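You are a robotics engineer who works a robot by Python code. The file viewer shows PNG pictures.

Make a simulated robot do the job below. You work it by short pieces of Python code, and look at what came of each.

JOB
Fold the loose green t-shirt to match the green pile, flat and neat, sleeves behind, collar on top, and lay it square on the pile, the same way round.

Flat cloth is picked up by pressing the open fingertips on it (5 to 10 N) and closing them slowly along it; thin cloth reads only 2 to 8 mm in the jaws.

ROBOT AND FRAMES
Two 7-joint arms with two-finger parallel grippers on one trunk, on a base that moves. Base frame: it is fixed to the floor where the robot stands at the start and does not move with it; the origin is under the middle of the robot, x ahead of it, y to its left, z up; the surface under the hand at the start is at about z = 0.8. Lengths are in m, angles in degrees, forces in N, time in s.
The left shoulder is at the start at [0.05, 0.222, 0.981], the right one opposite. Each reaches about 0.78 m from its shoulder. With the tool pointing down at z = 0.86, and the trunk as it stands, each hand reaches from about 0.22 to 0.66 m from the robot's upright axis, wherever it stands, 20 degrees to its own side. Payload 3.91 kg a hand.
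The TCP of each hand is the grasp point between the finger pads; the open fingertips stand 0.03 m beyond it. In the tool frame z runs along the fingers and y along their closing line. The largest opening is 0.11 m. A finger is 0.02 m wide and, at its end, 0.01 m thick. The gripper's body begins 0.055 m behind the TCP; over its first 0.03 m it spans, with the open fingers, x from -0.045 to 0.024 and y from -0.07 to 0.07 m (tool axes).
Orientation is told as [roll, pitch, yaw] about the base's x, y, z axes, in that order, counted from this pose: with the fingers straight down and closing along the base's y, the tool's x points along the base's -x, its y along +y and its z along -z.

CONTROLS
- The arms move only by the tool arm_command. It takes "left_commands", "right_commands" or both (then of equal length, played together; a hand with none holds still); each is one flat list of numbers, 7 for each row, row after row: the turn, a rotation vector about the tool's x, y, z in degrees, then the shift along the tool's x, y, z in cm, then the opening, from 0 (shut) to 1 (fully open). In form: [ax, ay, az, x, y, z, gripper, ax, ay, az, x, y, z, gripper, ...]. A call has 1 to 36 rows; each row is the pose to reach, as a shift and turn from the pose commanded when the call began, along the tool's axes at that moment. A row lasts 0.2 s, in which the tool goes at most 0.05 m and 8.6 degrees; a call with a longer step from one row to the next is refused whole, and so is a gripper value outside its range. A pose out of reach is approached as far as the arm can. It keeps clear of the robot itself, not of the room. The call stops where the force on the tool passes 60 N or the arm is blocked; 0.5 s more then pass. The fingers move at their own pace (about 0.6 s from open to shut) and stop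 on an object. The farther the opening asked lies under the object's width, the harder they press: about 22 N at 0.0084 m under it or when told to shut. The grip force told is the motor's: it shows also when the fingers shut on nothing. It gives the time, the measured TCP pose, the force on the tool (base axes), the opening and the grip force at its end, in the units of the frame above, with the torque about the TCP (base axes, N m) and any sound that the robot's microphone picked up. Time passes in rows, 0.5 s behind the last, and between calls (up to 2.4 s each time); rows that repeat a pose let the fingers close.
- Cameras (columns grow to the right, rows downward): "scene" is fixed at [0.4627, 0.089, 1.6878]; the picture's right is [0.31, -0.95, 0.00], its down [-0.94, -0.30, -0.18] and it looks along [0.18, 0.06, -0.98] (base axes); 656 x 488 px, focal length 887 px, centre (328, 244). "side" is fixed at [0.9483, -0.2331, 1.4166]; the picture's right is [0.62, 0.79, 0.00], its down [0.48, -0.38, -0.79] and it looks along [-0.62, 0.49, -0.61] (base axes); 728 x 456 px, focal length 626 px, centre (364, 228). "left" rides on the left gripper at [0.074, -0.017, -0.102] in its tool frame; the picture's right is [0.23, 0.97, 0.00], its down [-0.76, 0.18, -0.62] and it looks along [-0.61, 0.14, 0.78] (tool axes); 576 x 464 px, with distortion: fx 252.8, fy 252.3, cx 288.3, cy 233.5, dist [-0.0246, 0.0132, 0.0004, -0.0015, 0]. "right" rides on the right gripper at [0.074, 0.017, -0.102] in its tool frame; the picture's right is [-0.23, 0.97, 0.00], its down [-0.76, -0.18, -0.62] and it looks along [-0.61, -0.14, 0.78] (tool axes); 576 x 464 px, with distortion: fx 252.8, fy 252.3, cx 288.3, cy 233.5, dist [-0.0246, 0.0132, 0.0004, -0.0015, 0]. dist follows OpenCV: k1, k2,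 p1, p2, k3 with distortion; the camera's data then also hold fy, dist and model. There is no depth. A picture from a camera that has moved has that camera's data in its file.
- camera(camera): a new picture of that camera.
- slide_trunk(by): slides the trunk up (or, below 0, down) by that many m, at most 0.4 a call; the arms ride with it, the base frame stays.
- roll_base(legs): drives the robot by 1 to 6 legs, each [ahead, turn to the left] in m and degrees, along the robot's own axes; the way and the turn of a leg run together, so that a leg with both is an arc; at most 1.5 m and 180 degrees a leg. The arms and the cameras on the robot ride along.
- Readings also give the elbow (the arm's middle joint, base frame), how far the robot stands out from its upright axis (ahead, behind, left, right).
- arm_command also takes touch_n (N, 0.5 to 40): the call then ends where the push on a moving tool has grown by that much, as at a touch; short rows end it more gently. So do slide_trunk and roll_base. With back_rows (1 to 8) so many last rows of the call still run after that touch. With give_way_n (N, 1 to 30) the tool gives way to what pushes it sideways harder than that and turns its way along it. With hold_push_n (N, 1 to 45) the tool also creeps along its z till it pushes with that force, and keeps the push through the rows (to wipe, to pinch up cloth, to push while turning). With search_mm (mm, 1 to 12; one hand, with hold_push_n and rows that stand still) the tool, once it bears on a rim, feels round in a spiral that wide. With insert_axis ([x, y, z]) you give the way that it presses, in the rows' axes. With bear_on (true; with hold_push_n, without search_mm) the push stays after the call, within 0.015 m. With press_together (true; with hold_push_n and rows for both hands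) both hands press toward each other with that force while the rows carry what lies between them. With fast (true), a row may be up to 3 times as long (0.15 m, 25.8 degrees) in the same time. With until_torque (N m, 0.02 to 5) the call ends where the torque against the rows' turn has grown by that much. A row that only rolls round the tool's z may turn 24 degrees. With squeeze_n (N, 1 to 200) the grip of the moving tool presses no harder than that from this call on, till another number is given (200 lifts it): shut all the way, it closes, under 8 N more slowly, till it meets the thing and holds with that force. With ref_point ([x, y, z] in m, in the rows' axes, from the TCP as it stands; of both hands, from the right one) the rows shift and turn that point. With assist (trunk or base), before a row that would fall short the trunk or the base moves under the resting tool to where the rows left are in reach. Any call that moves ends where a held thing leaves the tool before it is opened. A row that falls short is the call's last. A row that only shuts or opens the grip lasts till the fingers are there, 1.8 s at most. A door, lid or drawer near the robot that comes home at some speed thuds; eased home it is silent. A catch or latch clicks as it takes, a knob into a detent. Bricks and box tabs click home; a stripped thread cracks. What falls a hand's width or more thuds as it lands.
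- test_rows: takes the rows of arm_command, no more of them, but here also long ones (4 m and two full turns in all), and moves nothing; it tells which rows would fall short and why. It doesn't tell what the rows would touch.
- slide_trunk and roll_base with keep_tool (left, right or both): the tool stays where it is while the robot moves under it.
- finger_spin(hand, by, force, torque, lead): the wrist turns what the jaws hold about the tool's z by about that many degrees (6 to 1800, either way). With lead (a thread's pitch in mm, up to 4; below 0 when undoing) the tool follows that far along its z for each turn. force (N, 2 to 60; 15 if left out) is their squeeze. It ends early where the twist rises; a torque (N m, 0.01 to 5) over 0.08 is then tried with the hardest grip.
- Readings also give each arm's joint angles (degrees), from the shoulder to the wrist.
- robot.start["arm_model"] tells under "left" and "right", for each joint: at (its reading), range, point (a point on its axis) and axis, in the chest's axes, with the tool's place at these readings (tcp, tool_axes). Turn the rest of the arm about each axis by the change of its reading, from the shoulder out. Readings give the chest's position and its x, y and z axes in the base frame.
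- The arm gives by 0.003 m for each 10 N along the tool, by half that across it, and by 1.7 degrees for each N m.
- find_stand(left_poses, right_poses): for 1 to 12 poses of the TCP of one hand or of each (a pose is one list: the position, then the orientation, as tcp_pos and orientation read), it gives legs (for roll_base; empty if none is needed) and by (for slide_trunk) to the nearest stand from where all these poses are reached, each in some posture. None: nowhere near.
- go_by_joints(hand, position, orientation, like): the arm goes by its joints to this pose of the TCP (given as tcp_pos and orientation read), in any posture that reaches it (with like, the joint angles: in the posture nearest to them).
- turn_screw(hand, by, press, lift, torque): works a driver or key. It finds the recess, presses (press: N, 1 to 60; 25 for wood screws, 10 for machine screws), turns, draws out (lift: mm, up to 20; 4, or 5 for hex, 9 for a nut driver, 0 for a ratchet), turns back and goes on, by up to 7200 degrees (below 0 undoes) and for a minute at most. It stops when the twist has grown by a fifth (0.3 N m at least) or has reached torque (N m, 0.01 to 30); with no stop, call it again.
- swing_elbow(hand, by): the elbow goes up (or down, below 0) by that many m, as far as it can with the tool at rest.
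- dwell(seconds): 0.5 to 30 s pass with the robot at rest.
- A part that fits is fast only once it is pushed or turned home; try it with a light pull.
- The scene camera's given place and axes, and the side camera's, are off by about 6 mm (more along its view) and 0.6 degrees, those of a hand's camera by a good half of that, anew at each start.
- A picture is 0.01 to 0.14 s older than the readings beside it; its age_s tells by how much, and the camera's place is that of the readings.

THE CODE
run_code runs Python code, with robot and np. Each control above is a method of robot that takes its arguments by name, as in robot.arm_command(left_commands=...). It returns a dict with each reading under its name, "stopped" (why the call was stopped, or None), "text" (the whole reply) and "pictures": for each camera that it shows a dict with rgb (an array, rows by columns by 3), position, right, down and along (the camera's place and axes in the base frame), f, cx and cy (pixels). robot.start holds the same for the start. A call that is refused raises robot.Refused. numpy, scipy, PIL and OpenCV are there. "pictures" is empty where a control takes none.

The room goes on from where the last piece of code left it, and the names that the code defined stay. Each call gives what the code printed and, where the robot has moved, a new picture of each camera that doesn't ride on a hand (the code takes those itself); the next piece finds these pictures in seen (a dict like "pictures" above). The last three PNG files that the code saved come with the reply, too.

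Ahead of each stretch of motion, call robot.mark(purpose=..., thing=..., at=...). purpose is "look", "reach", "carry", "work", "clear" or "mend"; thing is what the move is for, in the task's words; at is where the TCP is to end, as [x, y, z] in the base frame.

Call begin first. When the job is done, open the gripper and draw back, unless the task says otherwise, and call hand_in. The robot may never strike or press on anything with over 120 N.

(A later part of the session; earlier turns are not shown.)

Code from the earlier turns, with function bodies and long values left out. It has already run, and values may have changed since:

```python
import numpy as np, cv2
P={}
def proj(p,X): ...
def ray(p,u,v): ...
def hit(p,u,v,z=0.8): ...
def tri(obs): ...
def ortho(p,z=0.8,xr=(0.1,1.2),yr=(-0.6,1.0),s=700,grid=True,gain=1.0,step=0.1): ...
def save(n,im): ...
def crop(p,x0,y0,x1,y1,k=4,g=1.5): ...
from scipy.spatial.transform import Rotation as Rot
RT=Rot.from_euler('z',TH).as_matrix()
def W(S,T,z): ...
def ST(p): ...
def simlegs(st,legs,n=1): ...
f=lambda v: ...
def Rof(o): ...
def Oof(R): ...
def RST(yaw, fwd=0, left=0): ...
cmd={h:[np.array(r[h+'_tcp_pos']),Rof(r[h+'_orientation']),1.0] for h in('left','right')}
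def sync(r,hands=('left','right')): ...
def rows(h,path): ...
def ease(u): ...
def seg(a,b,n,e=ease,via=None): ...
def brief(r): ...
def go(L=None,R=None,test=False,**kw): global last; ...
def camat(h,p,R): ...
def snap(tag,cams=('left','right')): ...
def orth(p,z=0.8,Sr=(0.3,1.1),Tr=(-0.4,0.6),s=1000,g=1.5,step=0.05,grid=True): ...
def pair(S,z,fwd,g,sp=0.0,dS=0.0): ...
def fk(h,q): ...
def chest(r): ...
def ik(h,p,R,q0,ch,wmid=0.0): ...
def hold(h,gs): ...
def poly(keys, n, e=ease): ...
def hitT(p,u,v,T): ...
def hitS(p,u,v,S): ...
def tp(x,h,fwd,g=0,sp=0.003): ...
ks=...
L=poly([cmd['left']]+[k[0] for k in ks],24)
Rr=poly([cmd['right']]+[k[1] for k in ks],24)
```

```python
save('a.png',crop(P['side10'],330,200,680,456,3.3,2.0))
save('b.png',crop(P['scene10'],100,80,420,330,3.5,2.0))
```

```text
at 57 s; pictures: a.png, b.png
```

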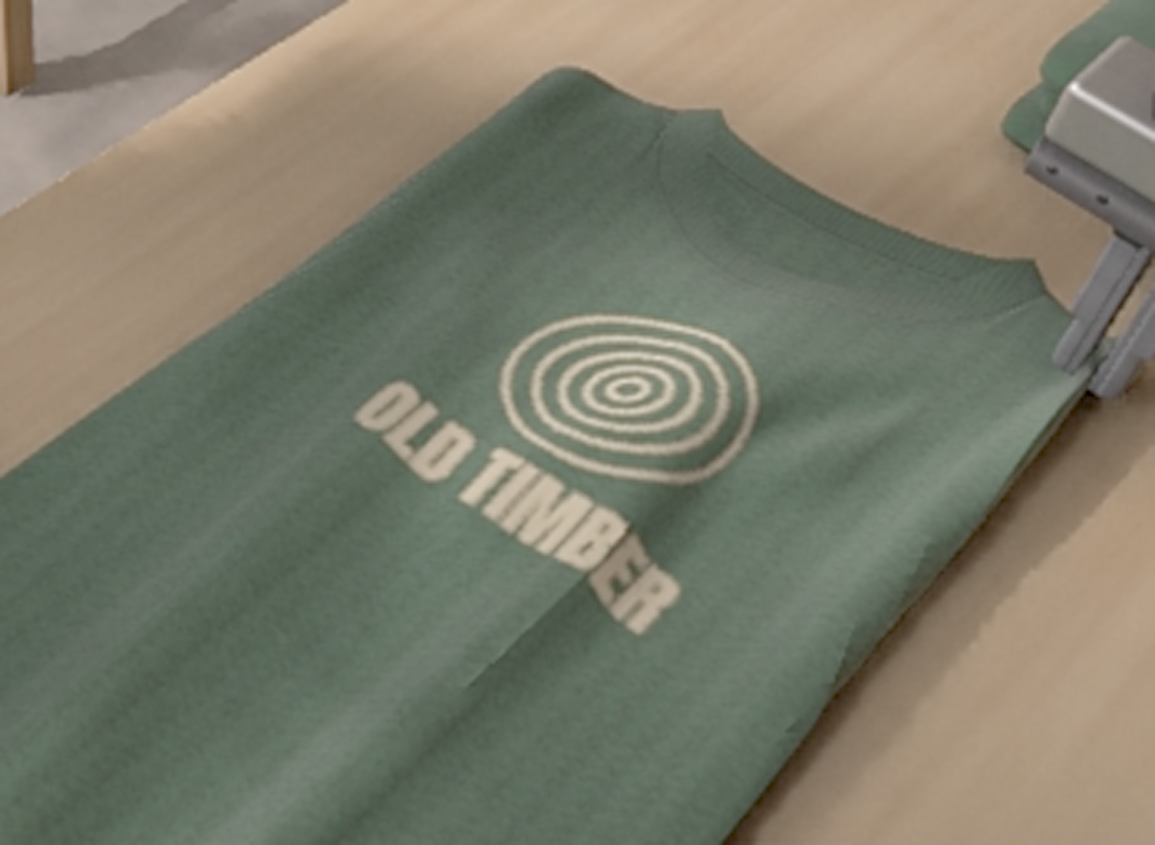

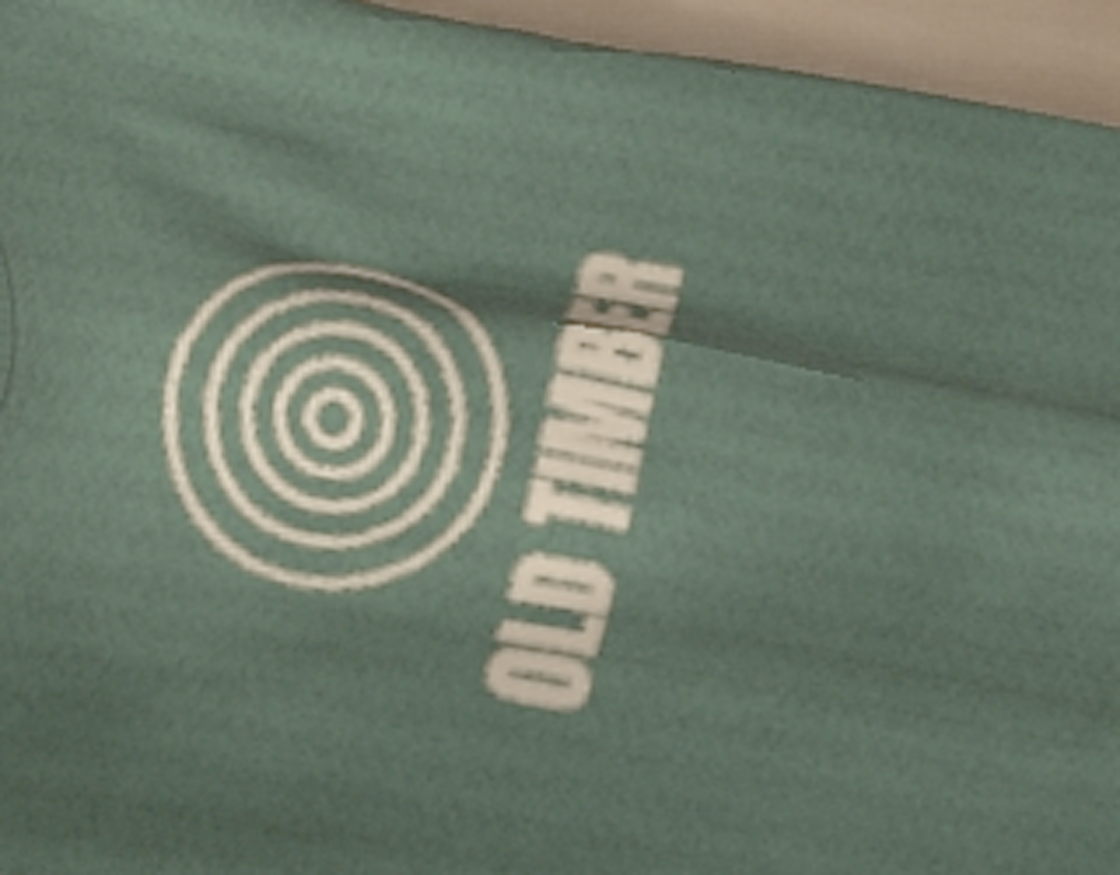

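```python
def sc(u,v): return (P['scene10'],100+(u+0.5)/3.5-0.5,80+(v+0.5)/3.5-0.5)
def sd(u,v): return (P['side10'],330+(u+0.5)/3.3-0.5,200+(v+0.5)/3.3-0.5)
for n,a,b in [('centre',sc(331,418),sd(628,389)),('R foot',sc(684,267),sd(643,634)),('T foot',sc(629,530),sd(470,505)),('BE',sc(665,337),sd(588,572)),('O',sc(540,685),sd(388,405))]:
    X,e=tri([a,b]);print(n,np.round(ST(X),4),e)
print(ST(tri([(P['scene'],205,160),(P['side'],550,344)])[0]))
```

```text
centre [0.6481 0.2134 0.8193] [array([-0.7, -1.1]), array([-1. ,  0.2])]
R foot [0.7163 0.1249 0.8087] [array([-1.1, -1.8]), array([-1.8,  0.3])]
T foot [0.6364 0.1248 0.8117] [array([-1.9, -3. ]), array([-2.8,  0.4])]
BE [0.691  0.1246 0.8211] [array([-1. , -1.6]), array([-1.6,  0.2])]
O [0.5855 0.1387 0.8178] [array([-1.4, -2. ]), array([-1.9,  0.2])]
[0.69462935 0.21559874 0.80338687]
at 57 s; pictures: none, as the robot has not moved
```

```python
def mark_ray(p,u,v,q,x0,y0,x1,y1,k,im,col):
    for z in (0.81,0.82,0.83,0.84,0.85,0.86):
        w=proj(q,hit(p,u,v,z)); c=(int((w[0]-x0+0.5)*k),int((w[1]-y0+0.5)*k))
        cv2.circle(im,c,3,col,-1)
        if z in(0.81,0.86): cv2.putText(im,str(z),(c[0]+4,c[1]),0,0.4,col,1)
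out=[]
for q,box in [(P['left'],(450,265,540,335)),(P['left1'],(455,215,545,285))]:
    im=crop(q,*box,8,1.8).copy()
    for (u,v),col in [((290.5,214.5),(255,0,0)),((314.5,207),(255,255,0))]:
        mark_ray(P['left2'],u,v,q,*box,8,im,col)
    out.append(im)
save('a.png',np.hstack(out))
save('b.png',crop(P['left2'],180,150,340,230,7,1.8))
im=crop(P['side'],620,120,728,300,5,1.8).copy()
mark_ray(P['left2'],314.5,207,P['side'],620,120,728,300,5,im,(255,255,0))
save('c.png',im)
```

```text
at 57 s; pictures: a.png, b.png, c.png
```

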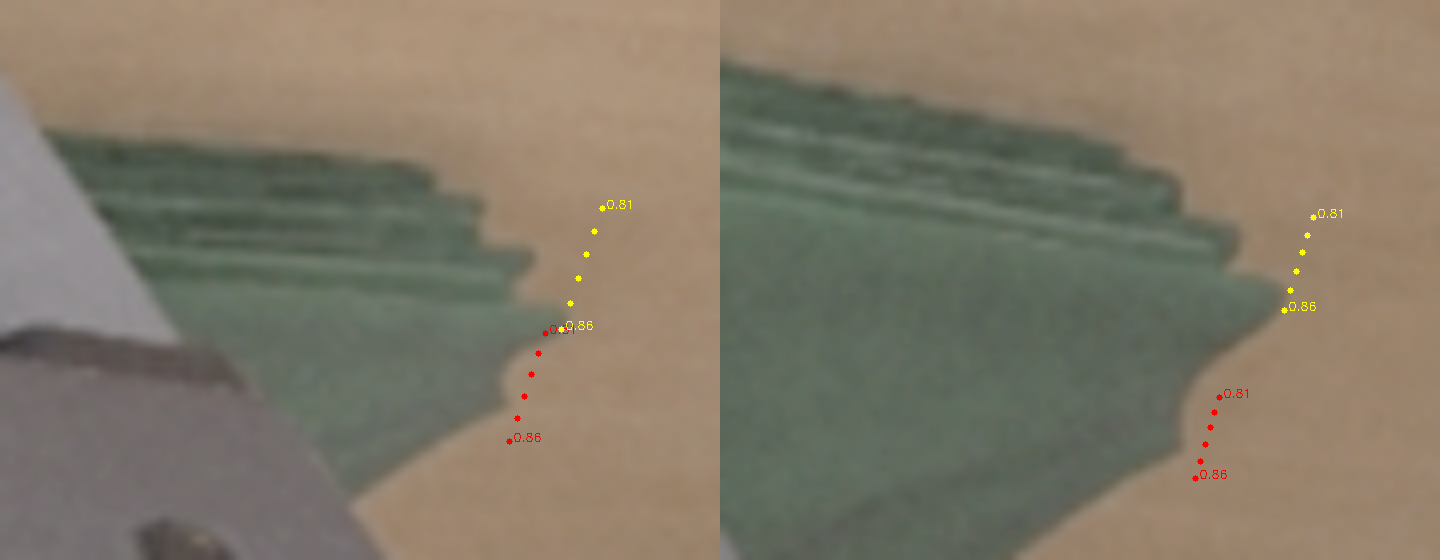

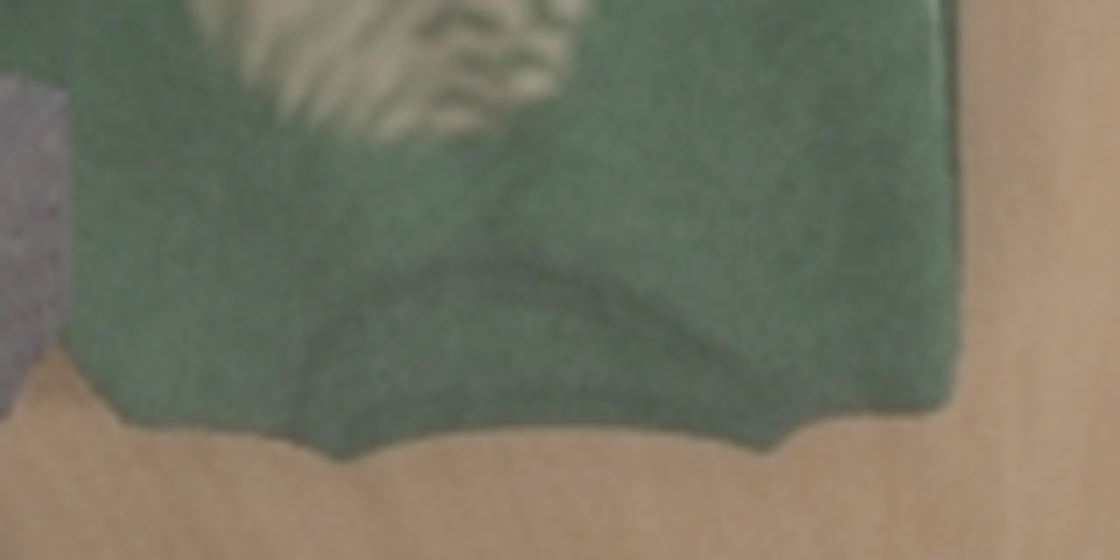

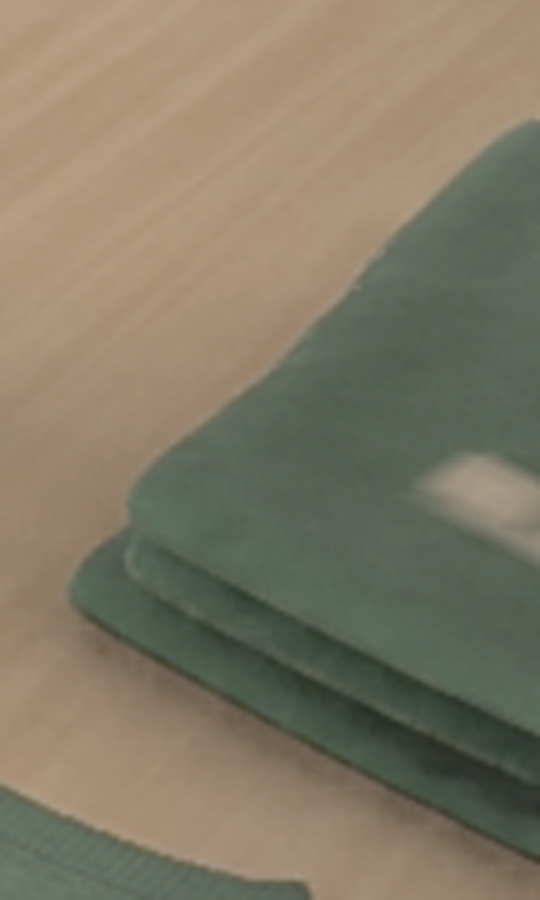

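```python
X,e=tri([(P['left2'],314.5,207),(P['side'],727,145),(P['left'],521,305),(P['left1'],525,252)]);print('corner',np.round(ST(X),4),e)
for n,(u,v) in dict(farfold=(106,48),farmid=(160,150),farcol=(197,210),nearfold=(306,27),nearmid=(310,120)).items(): print(n,np.round(ST(hit(P['left2'],u,v,0.853)),4))
print('stool',ST(hit(P['right2'],72,220,0)),ST(hit(P['right2'],124,277,0)),ST(hit(P['right9'],85,205,0)))
print('box',[np.round(ST(hit(P['side'],u,v,z)),3) for u,v,z in[(567,100,0.8),(425,47,0.8),(614,72,0.8),(505,12,0.8)]], hitT(P['side'],569,76,ST(hit(P['side'],567,100,0.8))[1]))
print('box',np.round(ST(tri([(P['side'],569,76),(P['left2'],467,205)])[0]),3),tri([(P['side'],569,76),(P['left2'],467,205)])[1])
def tipP(S,T,z,fwd,left,g=0):
    R=RST(0,fwd,left); return [W(S,T,z)-0.03*R[:,2],R,g]
def chAt(S,T,z,hd): return W(S,T,z),RT@Rot.from_euler('z',hd,degrees=True).as_matrix()
def feas(h,poses,ch,q0):
    q=np.array(q0,float);out=[]
    for p,R,g in poses:
        q,e=ik(h,p,R,q,ch); sh=ch[0]+ch[1]@np.array([0.05,0.2222*(1 if h=='left' else -1),0])
        out.append((round(float(np.linalg.norm(p-0.19*R[:,2]-sh)),3),round(float(e),2),np.round(q).astype(int).tolist()))
    return out
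for Tb in(0.47,0.52):
    c=chAt(0.275,Tb,1.19,0)
    print('T',Tb)
    for o in feas('left',[tipP(0.85,0.55,1.27,15,0),tipP(0.93,0.78,1.22,28,20),tipP(0.93,0.87,1.14,28,25),tipP(0.93,0.75,1.14,28,20),tipP(0.93,0.62,1.05,30,12),tipP(0.93,0.50,0.875,30,10)],c,[110,35,-95,60,-80,100,-140]): print(' L',o)
    for o in feas('right',[tipP(0.64,0.55,1.27,10,0),tipP(0.72,0.78,1.22,12,40),tipP(0.72,0.87,1.14,12,55),tipP(0.72,0.75,1.14,12,40),tipP(0.72,0.62,1.05,12,25),tipP(0.72,0.50,0.875,12,15)],c,[138,10,-116,66,-40,97,-131]): print(' R',o)
```

```text
corner [0.6799 0.7956 0.857 ] [array([ 0.7, -0.5]), array([ 2.1, -1.4]), array([-1.2, -0.8]), array([ 0.2, -0.1])]
farfold [0.9469 0.4828 0.853 ]
farmid [0.9579 0.6408 0.853 ]
farcol [0.9558 0.8065 0.853 ]
nearfold [0.6825 0.4839 0.853 ]
nearmid [0.6829 0.6009 0.853 ]
stool [-0.72785529 -0.67222736  0.        ] [-0.73556821 -1.13673663  0.        ] [-0.73346841 -0.65549689  0.        ]
box [array([0.336, 0.85 , 0.8  ]), array([-0.076,  0.854,  0.8  ]), array([0.336, 1.058, 0.8  ]), array([-0.087,  1.215,  0.8  ])] [0.32929245 0.85035025 0.85323151]
box [0.386 0.762 0.891] [array([5.5, 4. ]), array([8.6, 1.1])]
T 0.47
 L (0.57, 0.0, [122, 3, -89, 35, -81, 104, -146])
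 L (0.545, 0.0, [117, 27, -101, 51, -100, 87, -164])
 L (0.526, 0.0, [110, 40, -102, 60, -109, 79, -166])
 L (0.519, 0.0, [108, 30, -95, 64, -109, 86, -153])
 L (0.51, 0.0, [102, 20, -102, 67, -107, 75, -132])
 L (0.559, 0.0, [85, -4, -114, 44, -109, 59, -122])
 R (0.506, 0.0, [142, -3, -97, 69, -48, 97, -108])
 R (0.561, 0.73, [119, -21, -90, 47, -62, 57, -105])
 R (0.571, 3.82, [100, -21, -90, 58, -87, 31, -91])
 R (0.517, 0.0, [112, -13, -95, 64, -70, 49, -97])
 R (0.452, 0.0, [108, 3, -100, 87, -81, 56, -93])
 R (0.415, 0.0, [87, 18, -107, 98, -107, 57, -92])
T 0.52
 L (0.584, 0.0, [122, -10, -92, 18, -80, 105, -150])
 L (0.546, 0.0, [118, 22, -103, 51, -98, 88, -159])
 L (0.519, 0.0, [112, 35, -106, 63, -106, 80, -159])
 L (0.522, 0.0, [108, 24, -97, 62, -107, 87, -148])
 L (0.523, 0.0, [102, 12, -103, 62, -105, 76, -130])
 L (0.581, 0.0, [81, -17, -113, 25, -106, 60, -129])
 R (0.478, 0.0, [143, 6, -98, 79, -48, 96, -108])
 R (0.527, 0.0, [114, -12, -83, 60, -73, 62, -100])
 R (0.533, 0.0, [102, -20, -91, 57, -80, 36, -95])
 R (0.483, 0.0, [112, -3, -95, 77, -73, 48, -94])
 R (0.422, 0.0, [108, 13, -100, 96, -83, 57, -94])
 R (0.394, 0.0, [86, 27, -106, 104, -108, 57, -96])
at 57 s; pictures: none, as the robot has not moved
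```

```python
ks=[pair(0.779,0.840,-7,0.12,sp=0.002),pair(0.783,0.841,-5,0.25,sp=0.001),pair(0.785,0.847,-3,0.34),pair(0.785,0.864,-1,0.40),pair(0.782,0.885,0,0.46)]
L=[k[0] for k in ks];Rr=[k[1] for k in ks]
TF=0.053
a=tipP(0.748,TF,0.842,10,0,0.6);b=tipP(0.540,TF,0.842,10,0,0.6)
L2=seg(L[-1],a,15,via=W(0.75,0.12,0.95));R2=seg(Rr[-1],b,15,via=W(0.56,-0.06,0.95))
go(L+L2,Rr+R2,test=True)
```

```text
every row is in reach
at 57 s; pictures: scene, side
```

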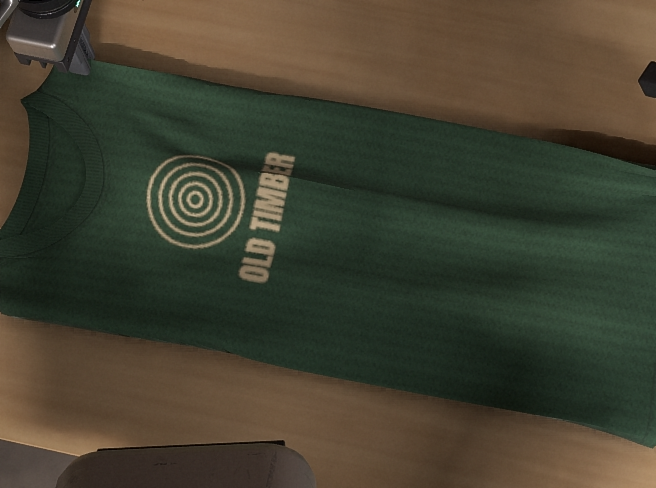

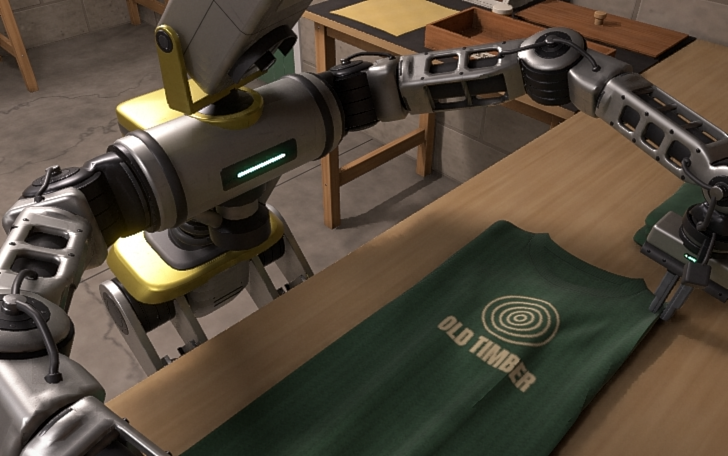

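```python
robot.mark(purpose='clear',thing='far fold of the t-shirt',at=list(L[-1][0]))
r=go(L,Rr)
snap('11',['scene','side','left','right'])
save('a.png',np.hstack([crop(P['left11'],0,0,576,330,1),crop(P['right11'],0,0,576,330,1)]))
save('c.png',orth(P['scene11'],0.81,(0.4,0.9),(-0.35,0.52),1200))
```

```text
t 58.2 stopped None
  left ST [0.7817 0.3646 0.8835] o [0.1, 0.0, 96.0] F [-0.3  0.5  1.3] gap 0.0508 gf 0.1 q [115.9, 36.5, -121.9, 61.0, -64.4, 87.1, -71.3] elb [0.503 0.44  1.08 ]
  right ST [ 0.782  -0.2623  0.8842] o [-0.2, 0.2, -83.9] F [-1.2  1.6 -1.3] gap 0.0504 gf 0.1 q [114.4, 34.2, -121.3, 56.2, -63.9, 87.9, -74.9] elb [ 0.499 -0.321  1.077]
  chest [0.219 0.06  0.98 ] [0.2137, 0.0814, 5.2]
at 58 s; pictures: scene, side, a.png, c.png
```

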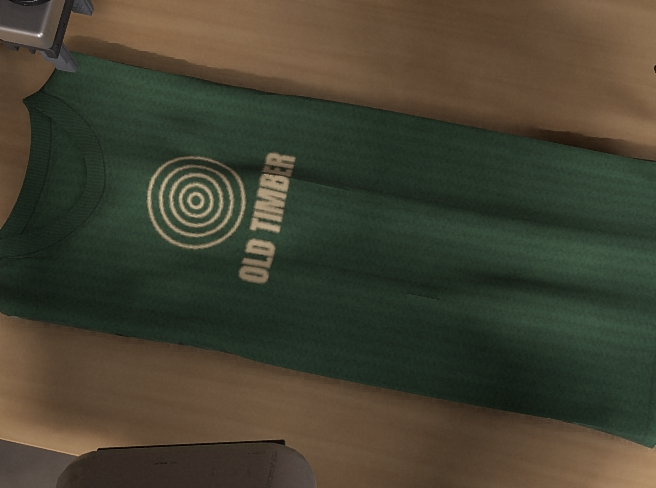

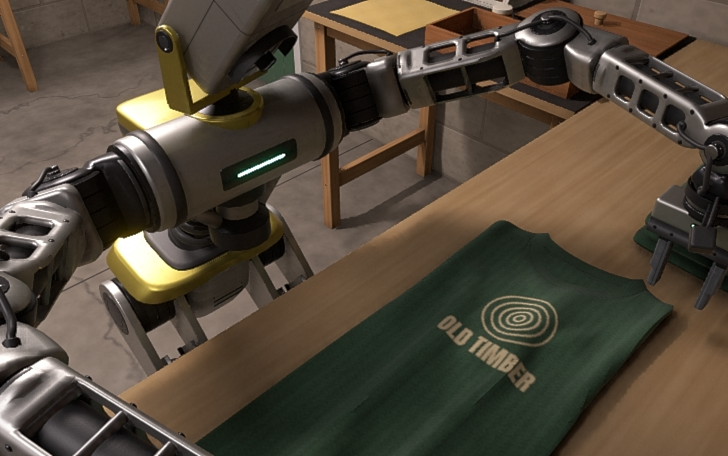

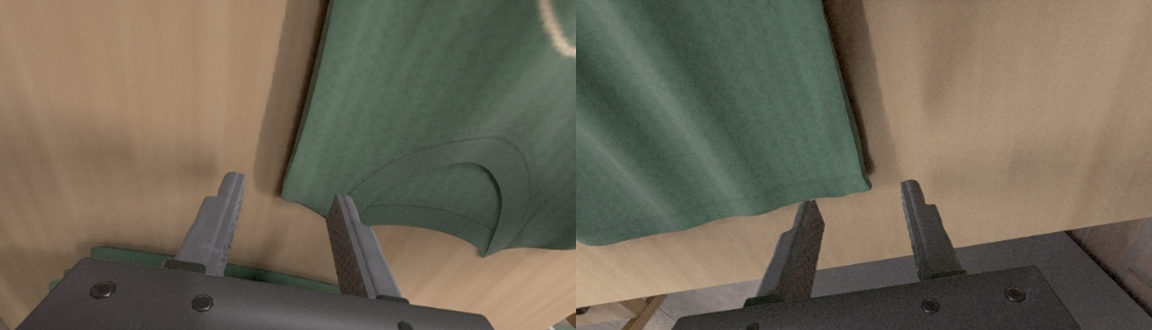

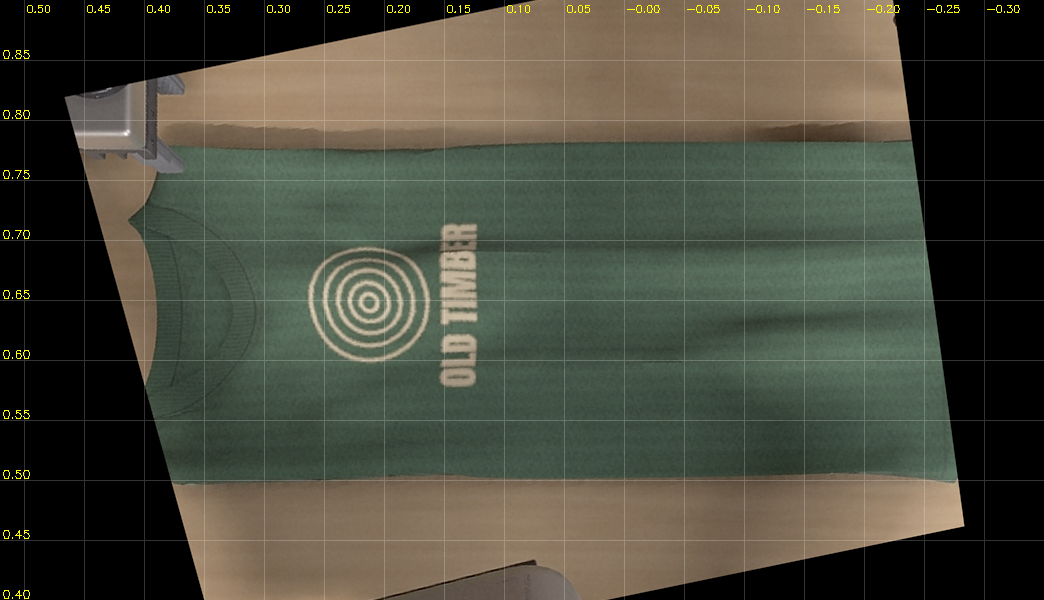

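```python
TF=0.052
a=tipP(0.748,TF,0.826,10,0,0.6);b=tipP(0.540,TF,0.826,10,0,0.6)
L2=seg(cmd['left'],a,15,via=W(0.75,0.10,0.95));R2=seg(cmd['right'],b,15,via=W(0.55,-0.02,0.95))
go(L2,R2,test=True)
robot.mark(purpose='reach',thing='cross-fold line of the t-shirt, both sides',at=list(a[0]))
r=go(L2,R2)
snap('12',['scene','side','left','right'])
save('a.png',np.hstack([crop(P['left12'],0,0,576,330,1),crop(P['right12'],0,0,576,330,1)]))
```

```text
every row is in reach
t 61.7 stopped None
  left ST [0.7417 0.0514 0.8535] o [-0.1, -10.1, 6.0] F [-0.5 -0.5  3. ] gap 0.0658 gf 0.1 q [110.5, 6.8, -109.8, 72.3, -74.1, 75.9, -117.4] elb [0.554 0.293 1.078]
  right ST [0.534  0.0522 0.8548] o [-0.2, -9.9, 6.0] F [-0.7  0.2 -0.7] gap 0.0661 gf 0.0 q [123.1, 13.7, -105.8, 120.3, -74.6, 70.8, -80.0] elb [ 0.513 -0.22   1.136]
  chest [0.219 0.06  0.981] [0.2137, 0.0814, 5.2]
at 62 s; pictures: scene, side, a.png
```

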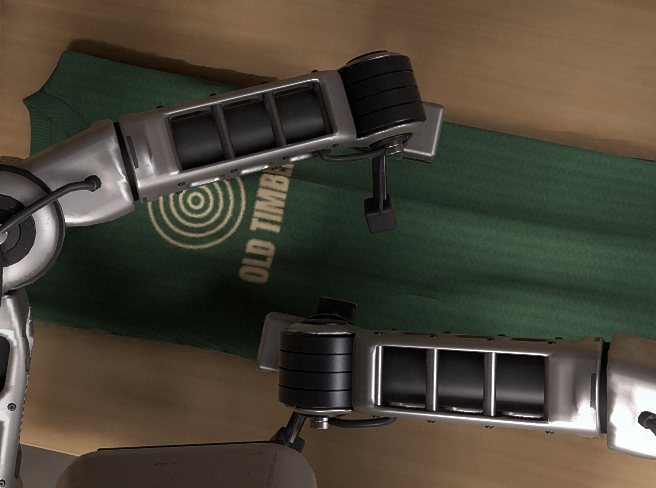

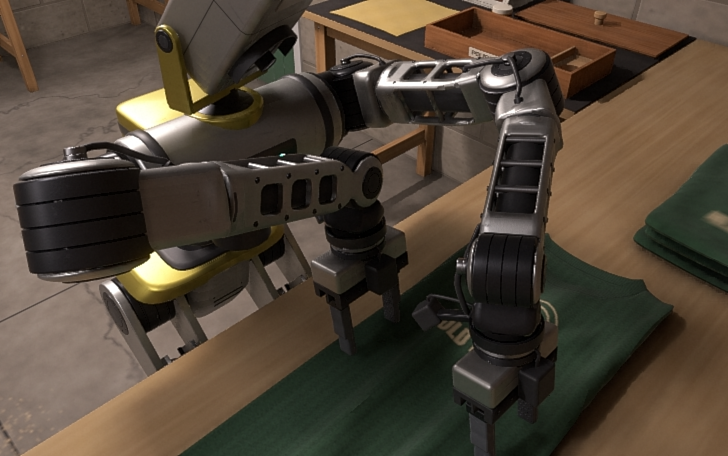

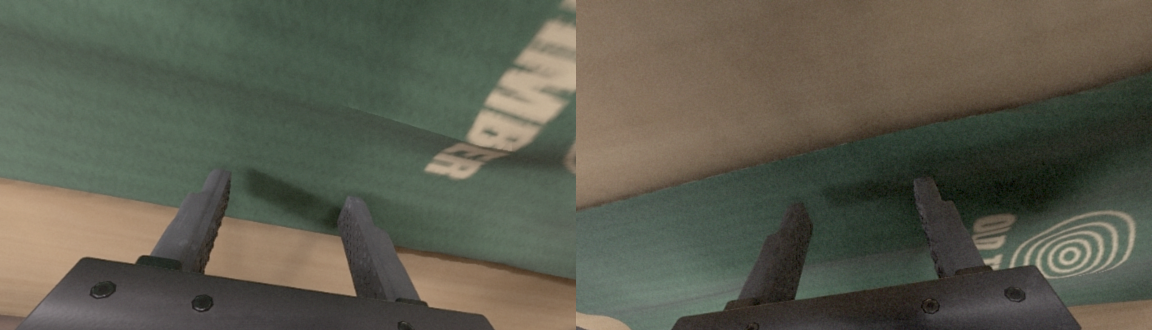

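```python
print('far edge',ST(hit(P['left12'],290,231,0.808)),'near edge',ST(hit(P['right12'],290,135,0.808)),'R foot',ST(hit(P['left12'],425,171,0.81)))
a=tipP(0.750,TF,0.812,10,0,0.6);b=tipP(0.542,TF,0.812,10,0,0.6)
gs=[0.6]*4+list(np.linspace(0.6,0.16,10)[1:])+[0,0,0]
L=[[a[0],a[1],g] for g in gs];Rr=[[b[0],b[1],g] for g in gs]
r=go(L,Rr,hold_push_n=8)
snap('13',['scene','side','left','right'])
save('a.png',np.vstack([crop(P['left13'],0,30,576,300,2),crop(P['right13'],0,30,576,300,2)]))
```

```text
far edge [0.79297368 0.06160764 0.808     ] near edge [0.51092372 0.06005312 0.808     ] R foot [0.71806357 0.12626982 0.81      ]
t 67.3 stopped None
  left ST [0.7449 0.0512 0.835 ] o [-0.3, -10.1, 6.1] F [-0.2  1.3  8.3] gap 0.0077 gf 17.1 q [108.3, 6.5, -110.5, 71.8, -75.6, 74.2, -117.3] elb [0.558 0.291 1.067]
  right ST [0.5382 0.053  0.8349] o [0.1, -10.3, 6.0] F [0.7 0.2 8.6] gap 0.0077 gf 19.4 q [120.7, 13.0, -107.9, 120.4, -78.5, 68.9, -78.7] elb [ 0.52  -0.216  1.126]
  chest [0.218 0.06  0.981] [0.2137, 0.0814, 5.2]
at 67 s; pictures: scene, side, a.png
```

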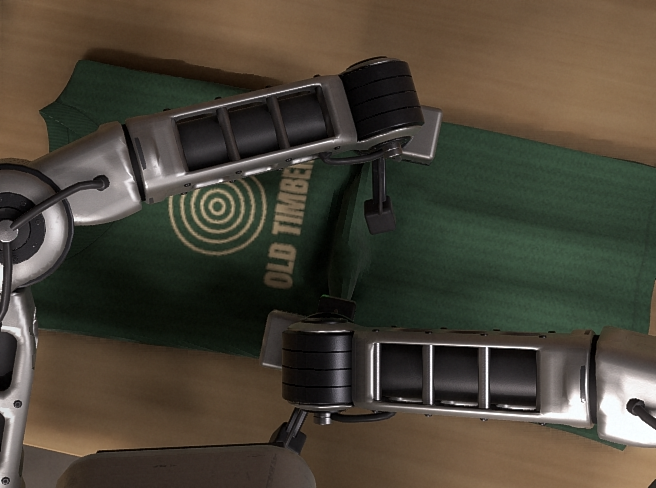

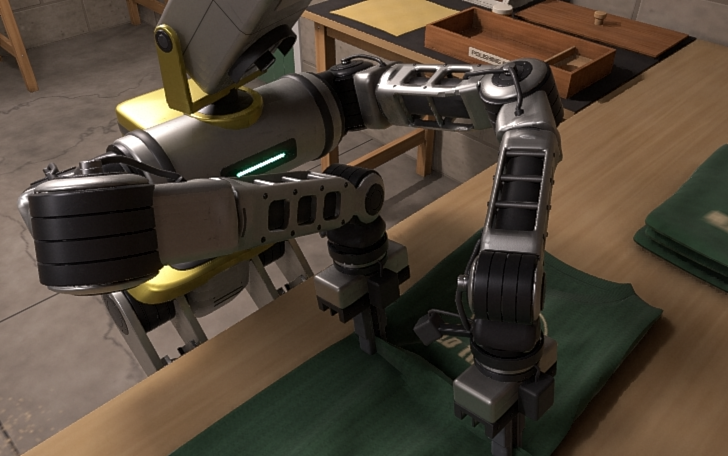

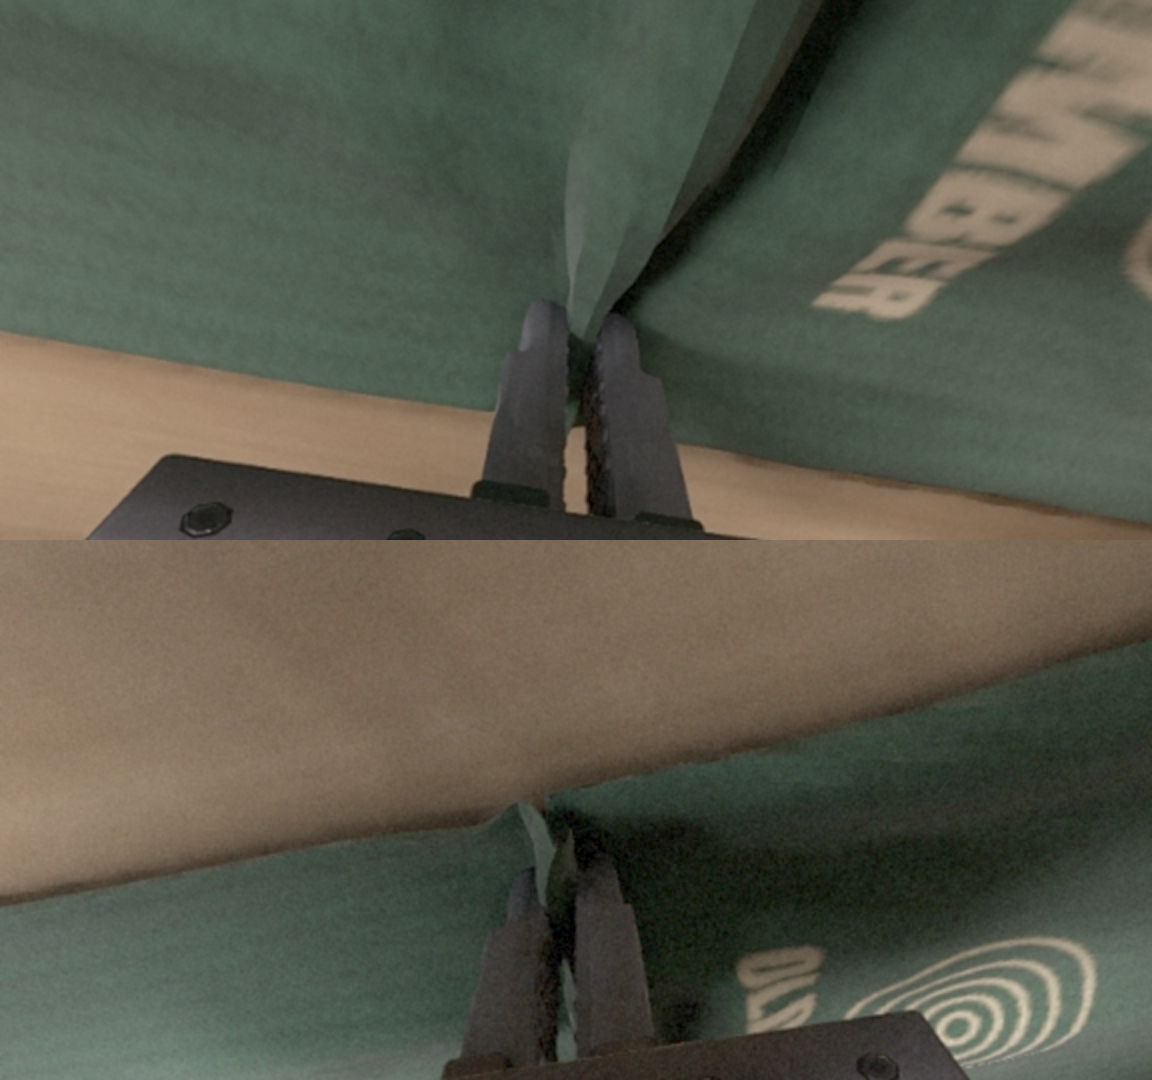

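```python
sync(r)
for h in('left','right'): cmd[h][0]=cmd[h][0]+0.002*cmd[h][1][:,2]
a=tipP(0.752+0.03,TF,1.07,14,0,0);b=tipP(0.542+0.03,TF,1.07,12,0,0)
L=seg(cmd['left'],a,14,via=W(0.747,TF,0.97));Rr=seg(cmd['right'],b,14,via=W(0.537,TF,0.97))
go(L,Rr,test=True)
robot.mark(purpose='work',thing='fold the t-shirt in half',at=list(a[0]))
r=go(L,Rr)
snap('14',['scene','side','left','right'])
save('a.png',np.hstack([crop(P['left14'],0,0,576,330,1),crop(P['right14'],0,0,576,330,1)]))
```

```text
left hand would fall short: row 14 (row 14: the arm is stretched; short by 0.013 m and 0.0 degrees; the last pose is in reach with the trunk moved by 0.15 m; with assist the robot looks for a place from which the rows are in reach)
right hand would fall short: row 14 (row 14: the arm would meet the other arm; short by 0.007 m and 0.0 degrees; another posture of the arm reaches the last pose; with assist the robot looks for a place from which the rows are in reach)
t 70.6 stopped None
  left ST [0.7723 0.0508 1.0847] o [0.4, -13.6, 6.2] F [-0.4  2.   0.6] gap 0.0073 gf 17.0 q [123.7, -16.4, -103.6, 12.8, -67.5, 104.9, -149.4] elb [0.506 0.174 1.133]
  right ST [0.5654 0.052  1.091 ] o [0.0, -11.6, 6.4] F [-0.3  1.  -0.3] gap 0.0073 gf 19.7 q [138.0, 13.8, -89.0, 87.7, -54.6, 100.1, -103.6] elb [ 0.46  -0.218  1.2  ]
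  chest [0.219 0.06  0.982] [0.2137, 0.0814, 5.2]
at 71 s; pictures: scene, side, a.png
```

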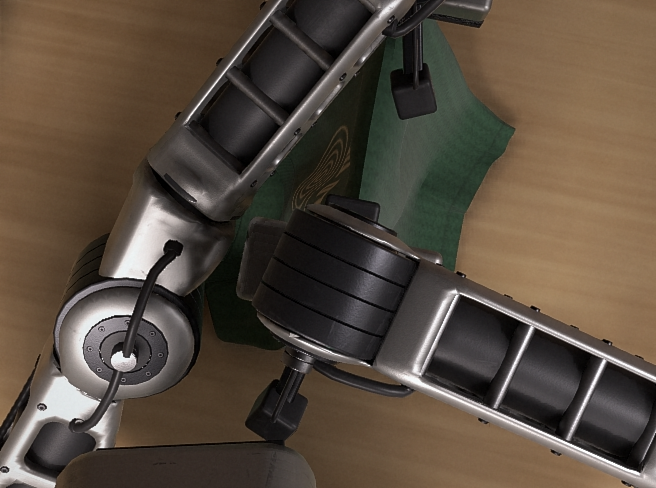

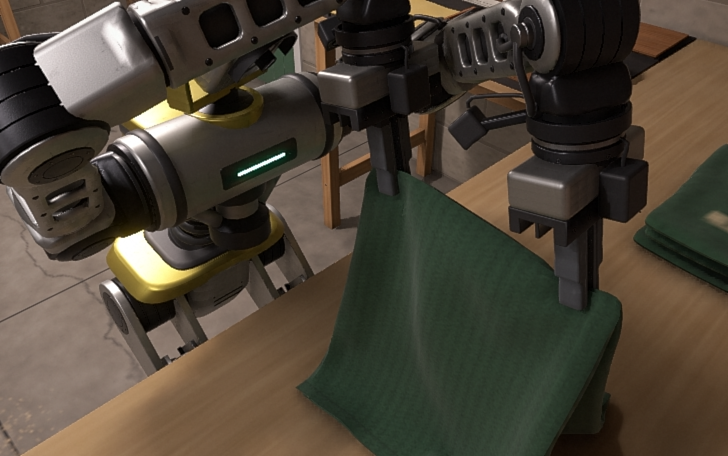

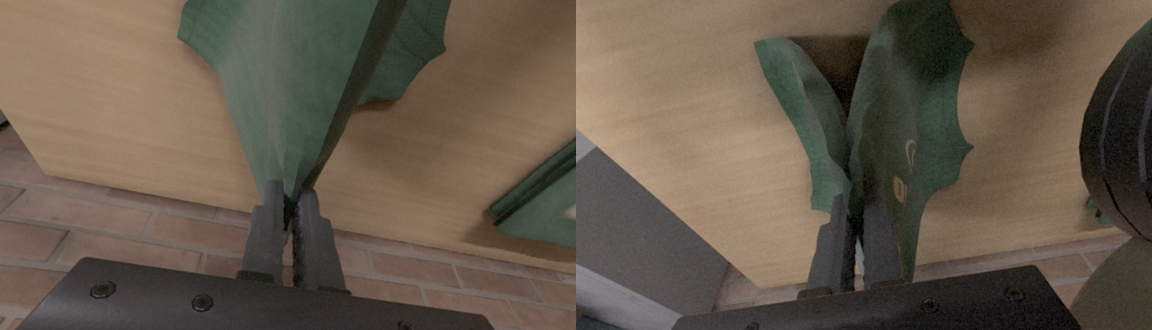

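```python
robot.mark(purpose='carry',thing='folded t-shirt to the green pile',at=list(W(0.77,TF,1.285)))
r=robot.slide_trunk(by=0.2);last=r;brief(r);sync(r)
print(r['stands out'],r['trunk travel left (down, up)'])
snap('15',['scene','side','left','right'])
save('a.png',np.hstack([crop(P['left15'],0,0,576,330,1),crop(P['right15'],0,0,576,330,1)]))
save('b.png',crop(P['side15'],200,0,728,456,2,2.0))
```

```text
t 71.8 stopped the arm was blocked (arm near the other arm); the commanded pose is now the measured one
  left ST [0.7717 0.0514 1.103 ] o [0.4, -13.6, 6.2] F [ 0.2 -0.   1.5] gap 0.0073 gf 16.9 q [123.4, -15.7, -99.7, 13.7, -71.3, 105.2, -148.8] elb [0.507 0.177 1.151]
  right ST [0.5647 0.0518 1.1102] o [0.0, -11.6, 6.4] F [ 0.3  3.3 -2.5] gap 0.0073 gf 19.4 q [138.6, 13.7, -89.6, 87.4, -54.0, 99.9, -104.0] elb [ 0.458 -0.218  1.22 ]
  chest [0.218 0.059 0.999] [0.2137, 0.0814, 5.2]
[0.58, 0.29, 0.29, 0.33] [-0.241, 0.241]
at 72 s; pictures: scene, side, a.png, b.png
```

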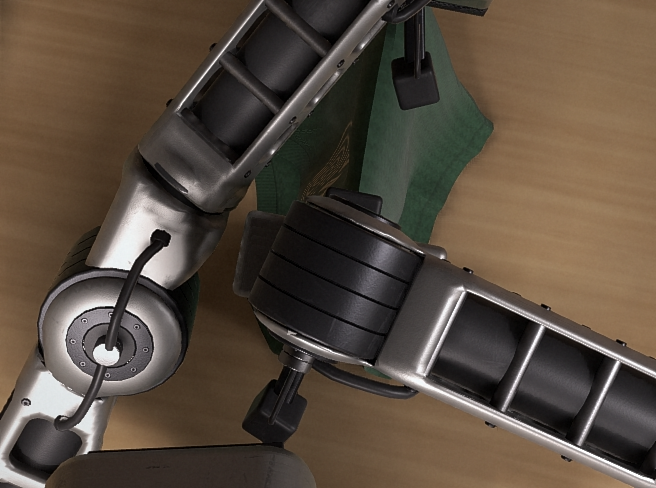

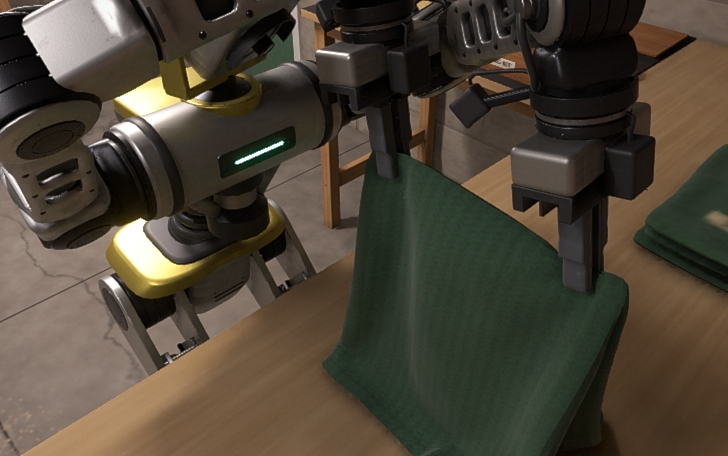

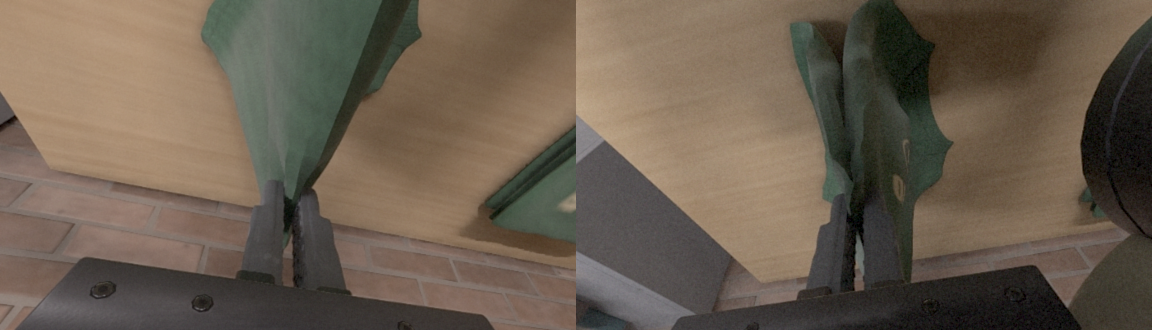

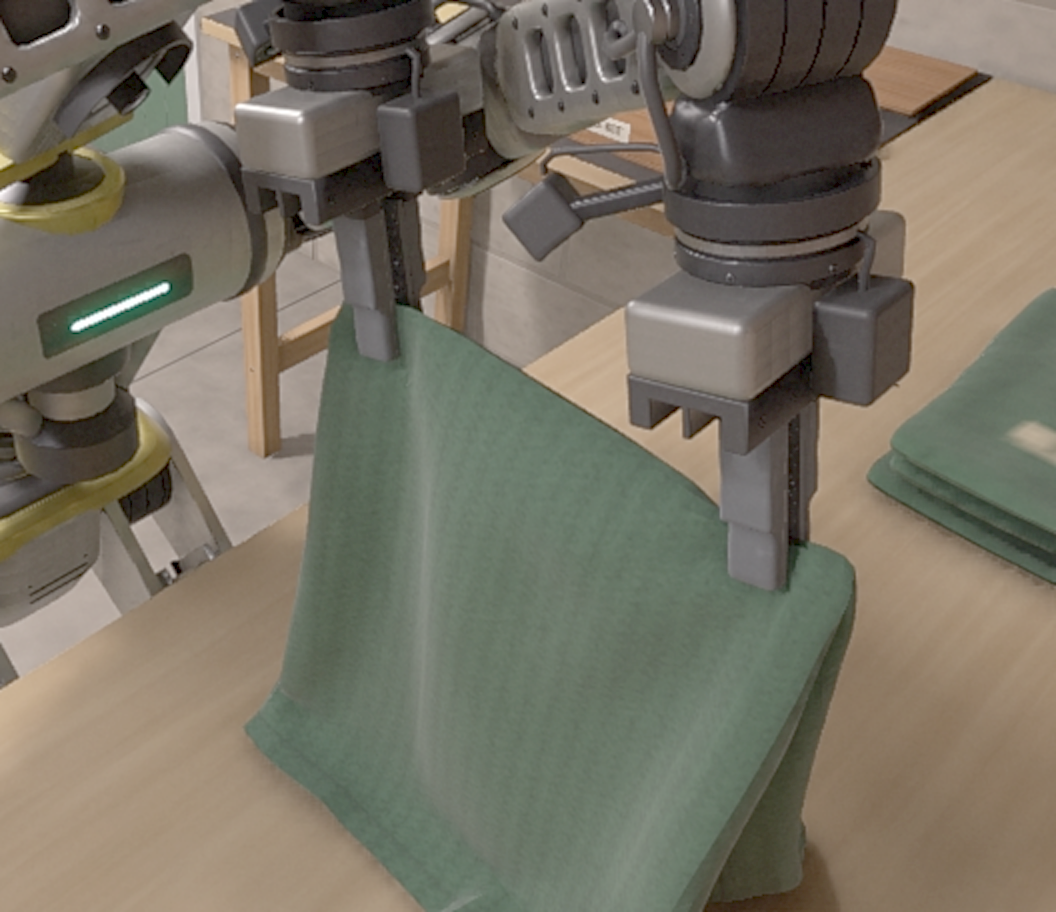

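```python
def tip(h): return ST(cmd[h][0]+0.03*cmd[h][1][:,2])
print(tip('left'),tip('right'))
for (fl,ll,fr,lr,z,S) in [(26,0,12,25,1.085,0.775),(26,10,12,30,1.085,0.775),(28,0,14,30,1.10,0.775)]:
    a=tipP(S+0.004,TF+0.003,z,fl,ll);b=tipP(S-0.205,TF+0.003,z,fr,lr)
    go(seg(cmd['left'],a,6),seg(cmd['right'],b,6),test=True)
```

```text
[0.77871458 0.05157102 1.07384188] [0.57073133 0.051837   1.08081274]
every row is in reach
every row is in reach
every row is in reach
at 73 s; pictures: scene, side
```

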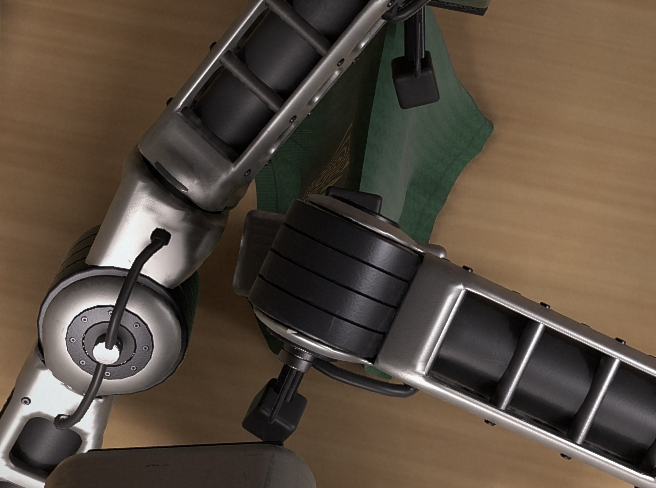

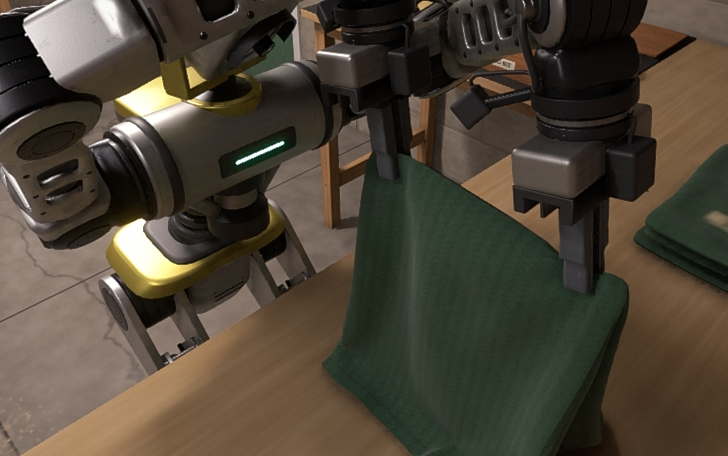

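```python
a=tipP(0.779,TF+0.003,1.09,24,0);b=tipP(0.570,TF+0.003,1.09,12,25)
robot.mark(purpose='carry',thing='folded t-shirt to the green pile',at=list(a[0]+[0,0,0.18]))
r=go(seg(cmd['left'],a,6),seg(cmd['right'],b,6))
if r['stopped'] is None:
    r=robot.slide_trunk(by=0.18);last=r;brief(r);sync(r)
    print(r['stands out'],r['trunk travel left (down, up)'])
snap('16',['scene','side','left','right'])
save('a.png',np.hstack([crop(P['left16'],0,0,576,330,1),crop(P['right16'],0,0,576,330,1)]))
save('b.png',crop(P['side16'],200,0,728,456,2,2.0))
```

```text
t 74.7 stopped None
  left ST [0.7669 0.0553 1.117 ] o [0.2, -24.1, 6.3] F [-0.7  0.4  0.3] gap 0.0073 gf 16.9 q [128.4, -1.6, -99.2, 44.7, -73.6, 94.0, -133.4] elb [0.506 0.249 1.181]
  right ST [0.5638 0.0432 1.1157] o [25.4, -11.0, 1.3] F [ 1.5 -0.8 -2. ] gap 0.0073 gf 18.7 q [132.1, 29.8, -82.7, 100.3, -54.4, 81.7, -98.9] elb [ 0.46  -0.297  1.181]
  chest [0.219 0.06  0.999] [0.2137, 0.0814, 5.2]
t 77.4 stopped None
  left ST [0.7675 0.0547 1.2965] o [0.2, -24.0, 6.3] F [-0.   1.7 -0.4] gap 0.0073 gf 17.1 q [129.0, -1.9, -101.0, 44.3, -71.8, 93.4, -133.8] elb [0.505 0.248 1.363]
  right ST [0.5642 0.0424 1.295 ] o [25.4, -11.0, 1.3] F [ 0.3  0.1 -3.2] gap 0.0073 gf 19.2 q [132.8, 29.9, -83.7, 100.4, -53.8, 81.1, -99.3] elb [ 0.457 -0.298  1.363]
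  chest [0.219 0.06  1.179] [0.2137, 0.0814, 5.2]
[0.57, 0.29, 0.29, 0.41] [-0.421, 0.061]
at 77 s; pictures: scene, side, a.png, b.png
```

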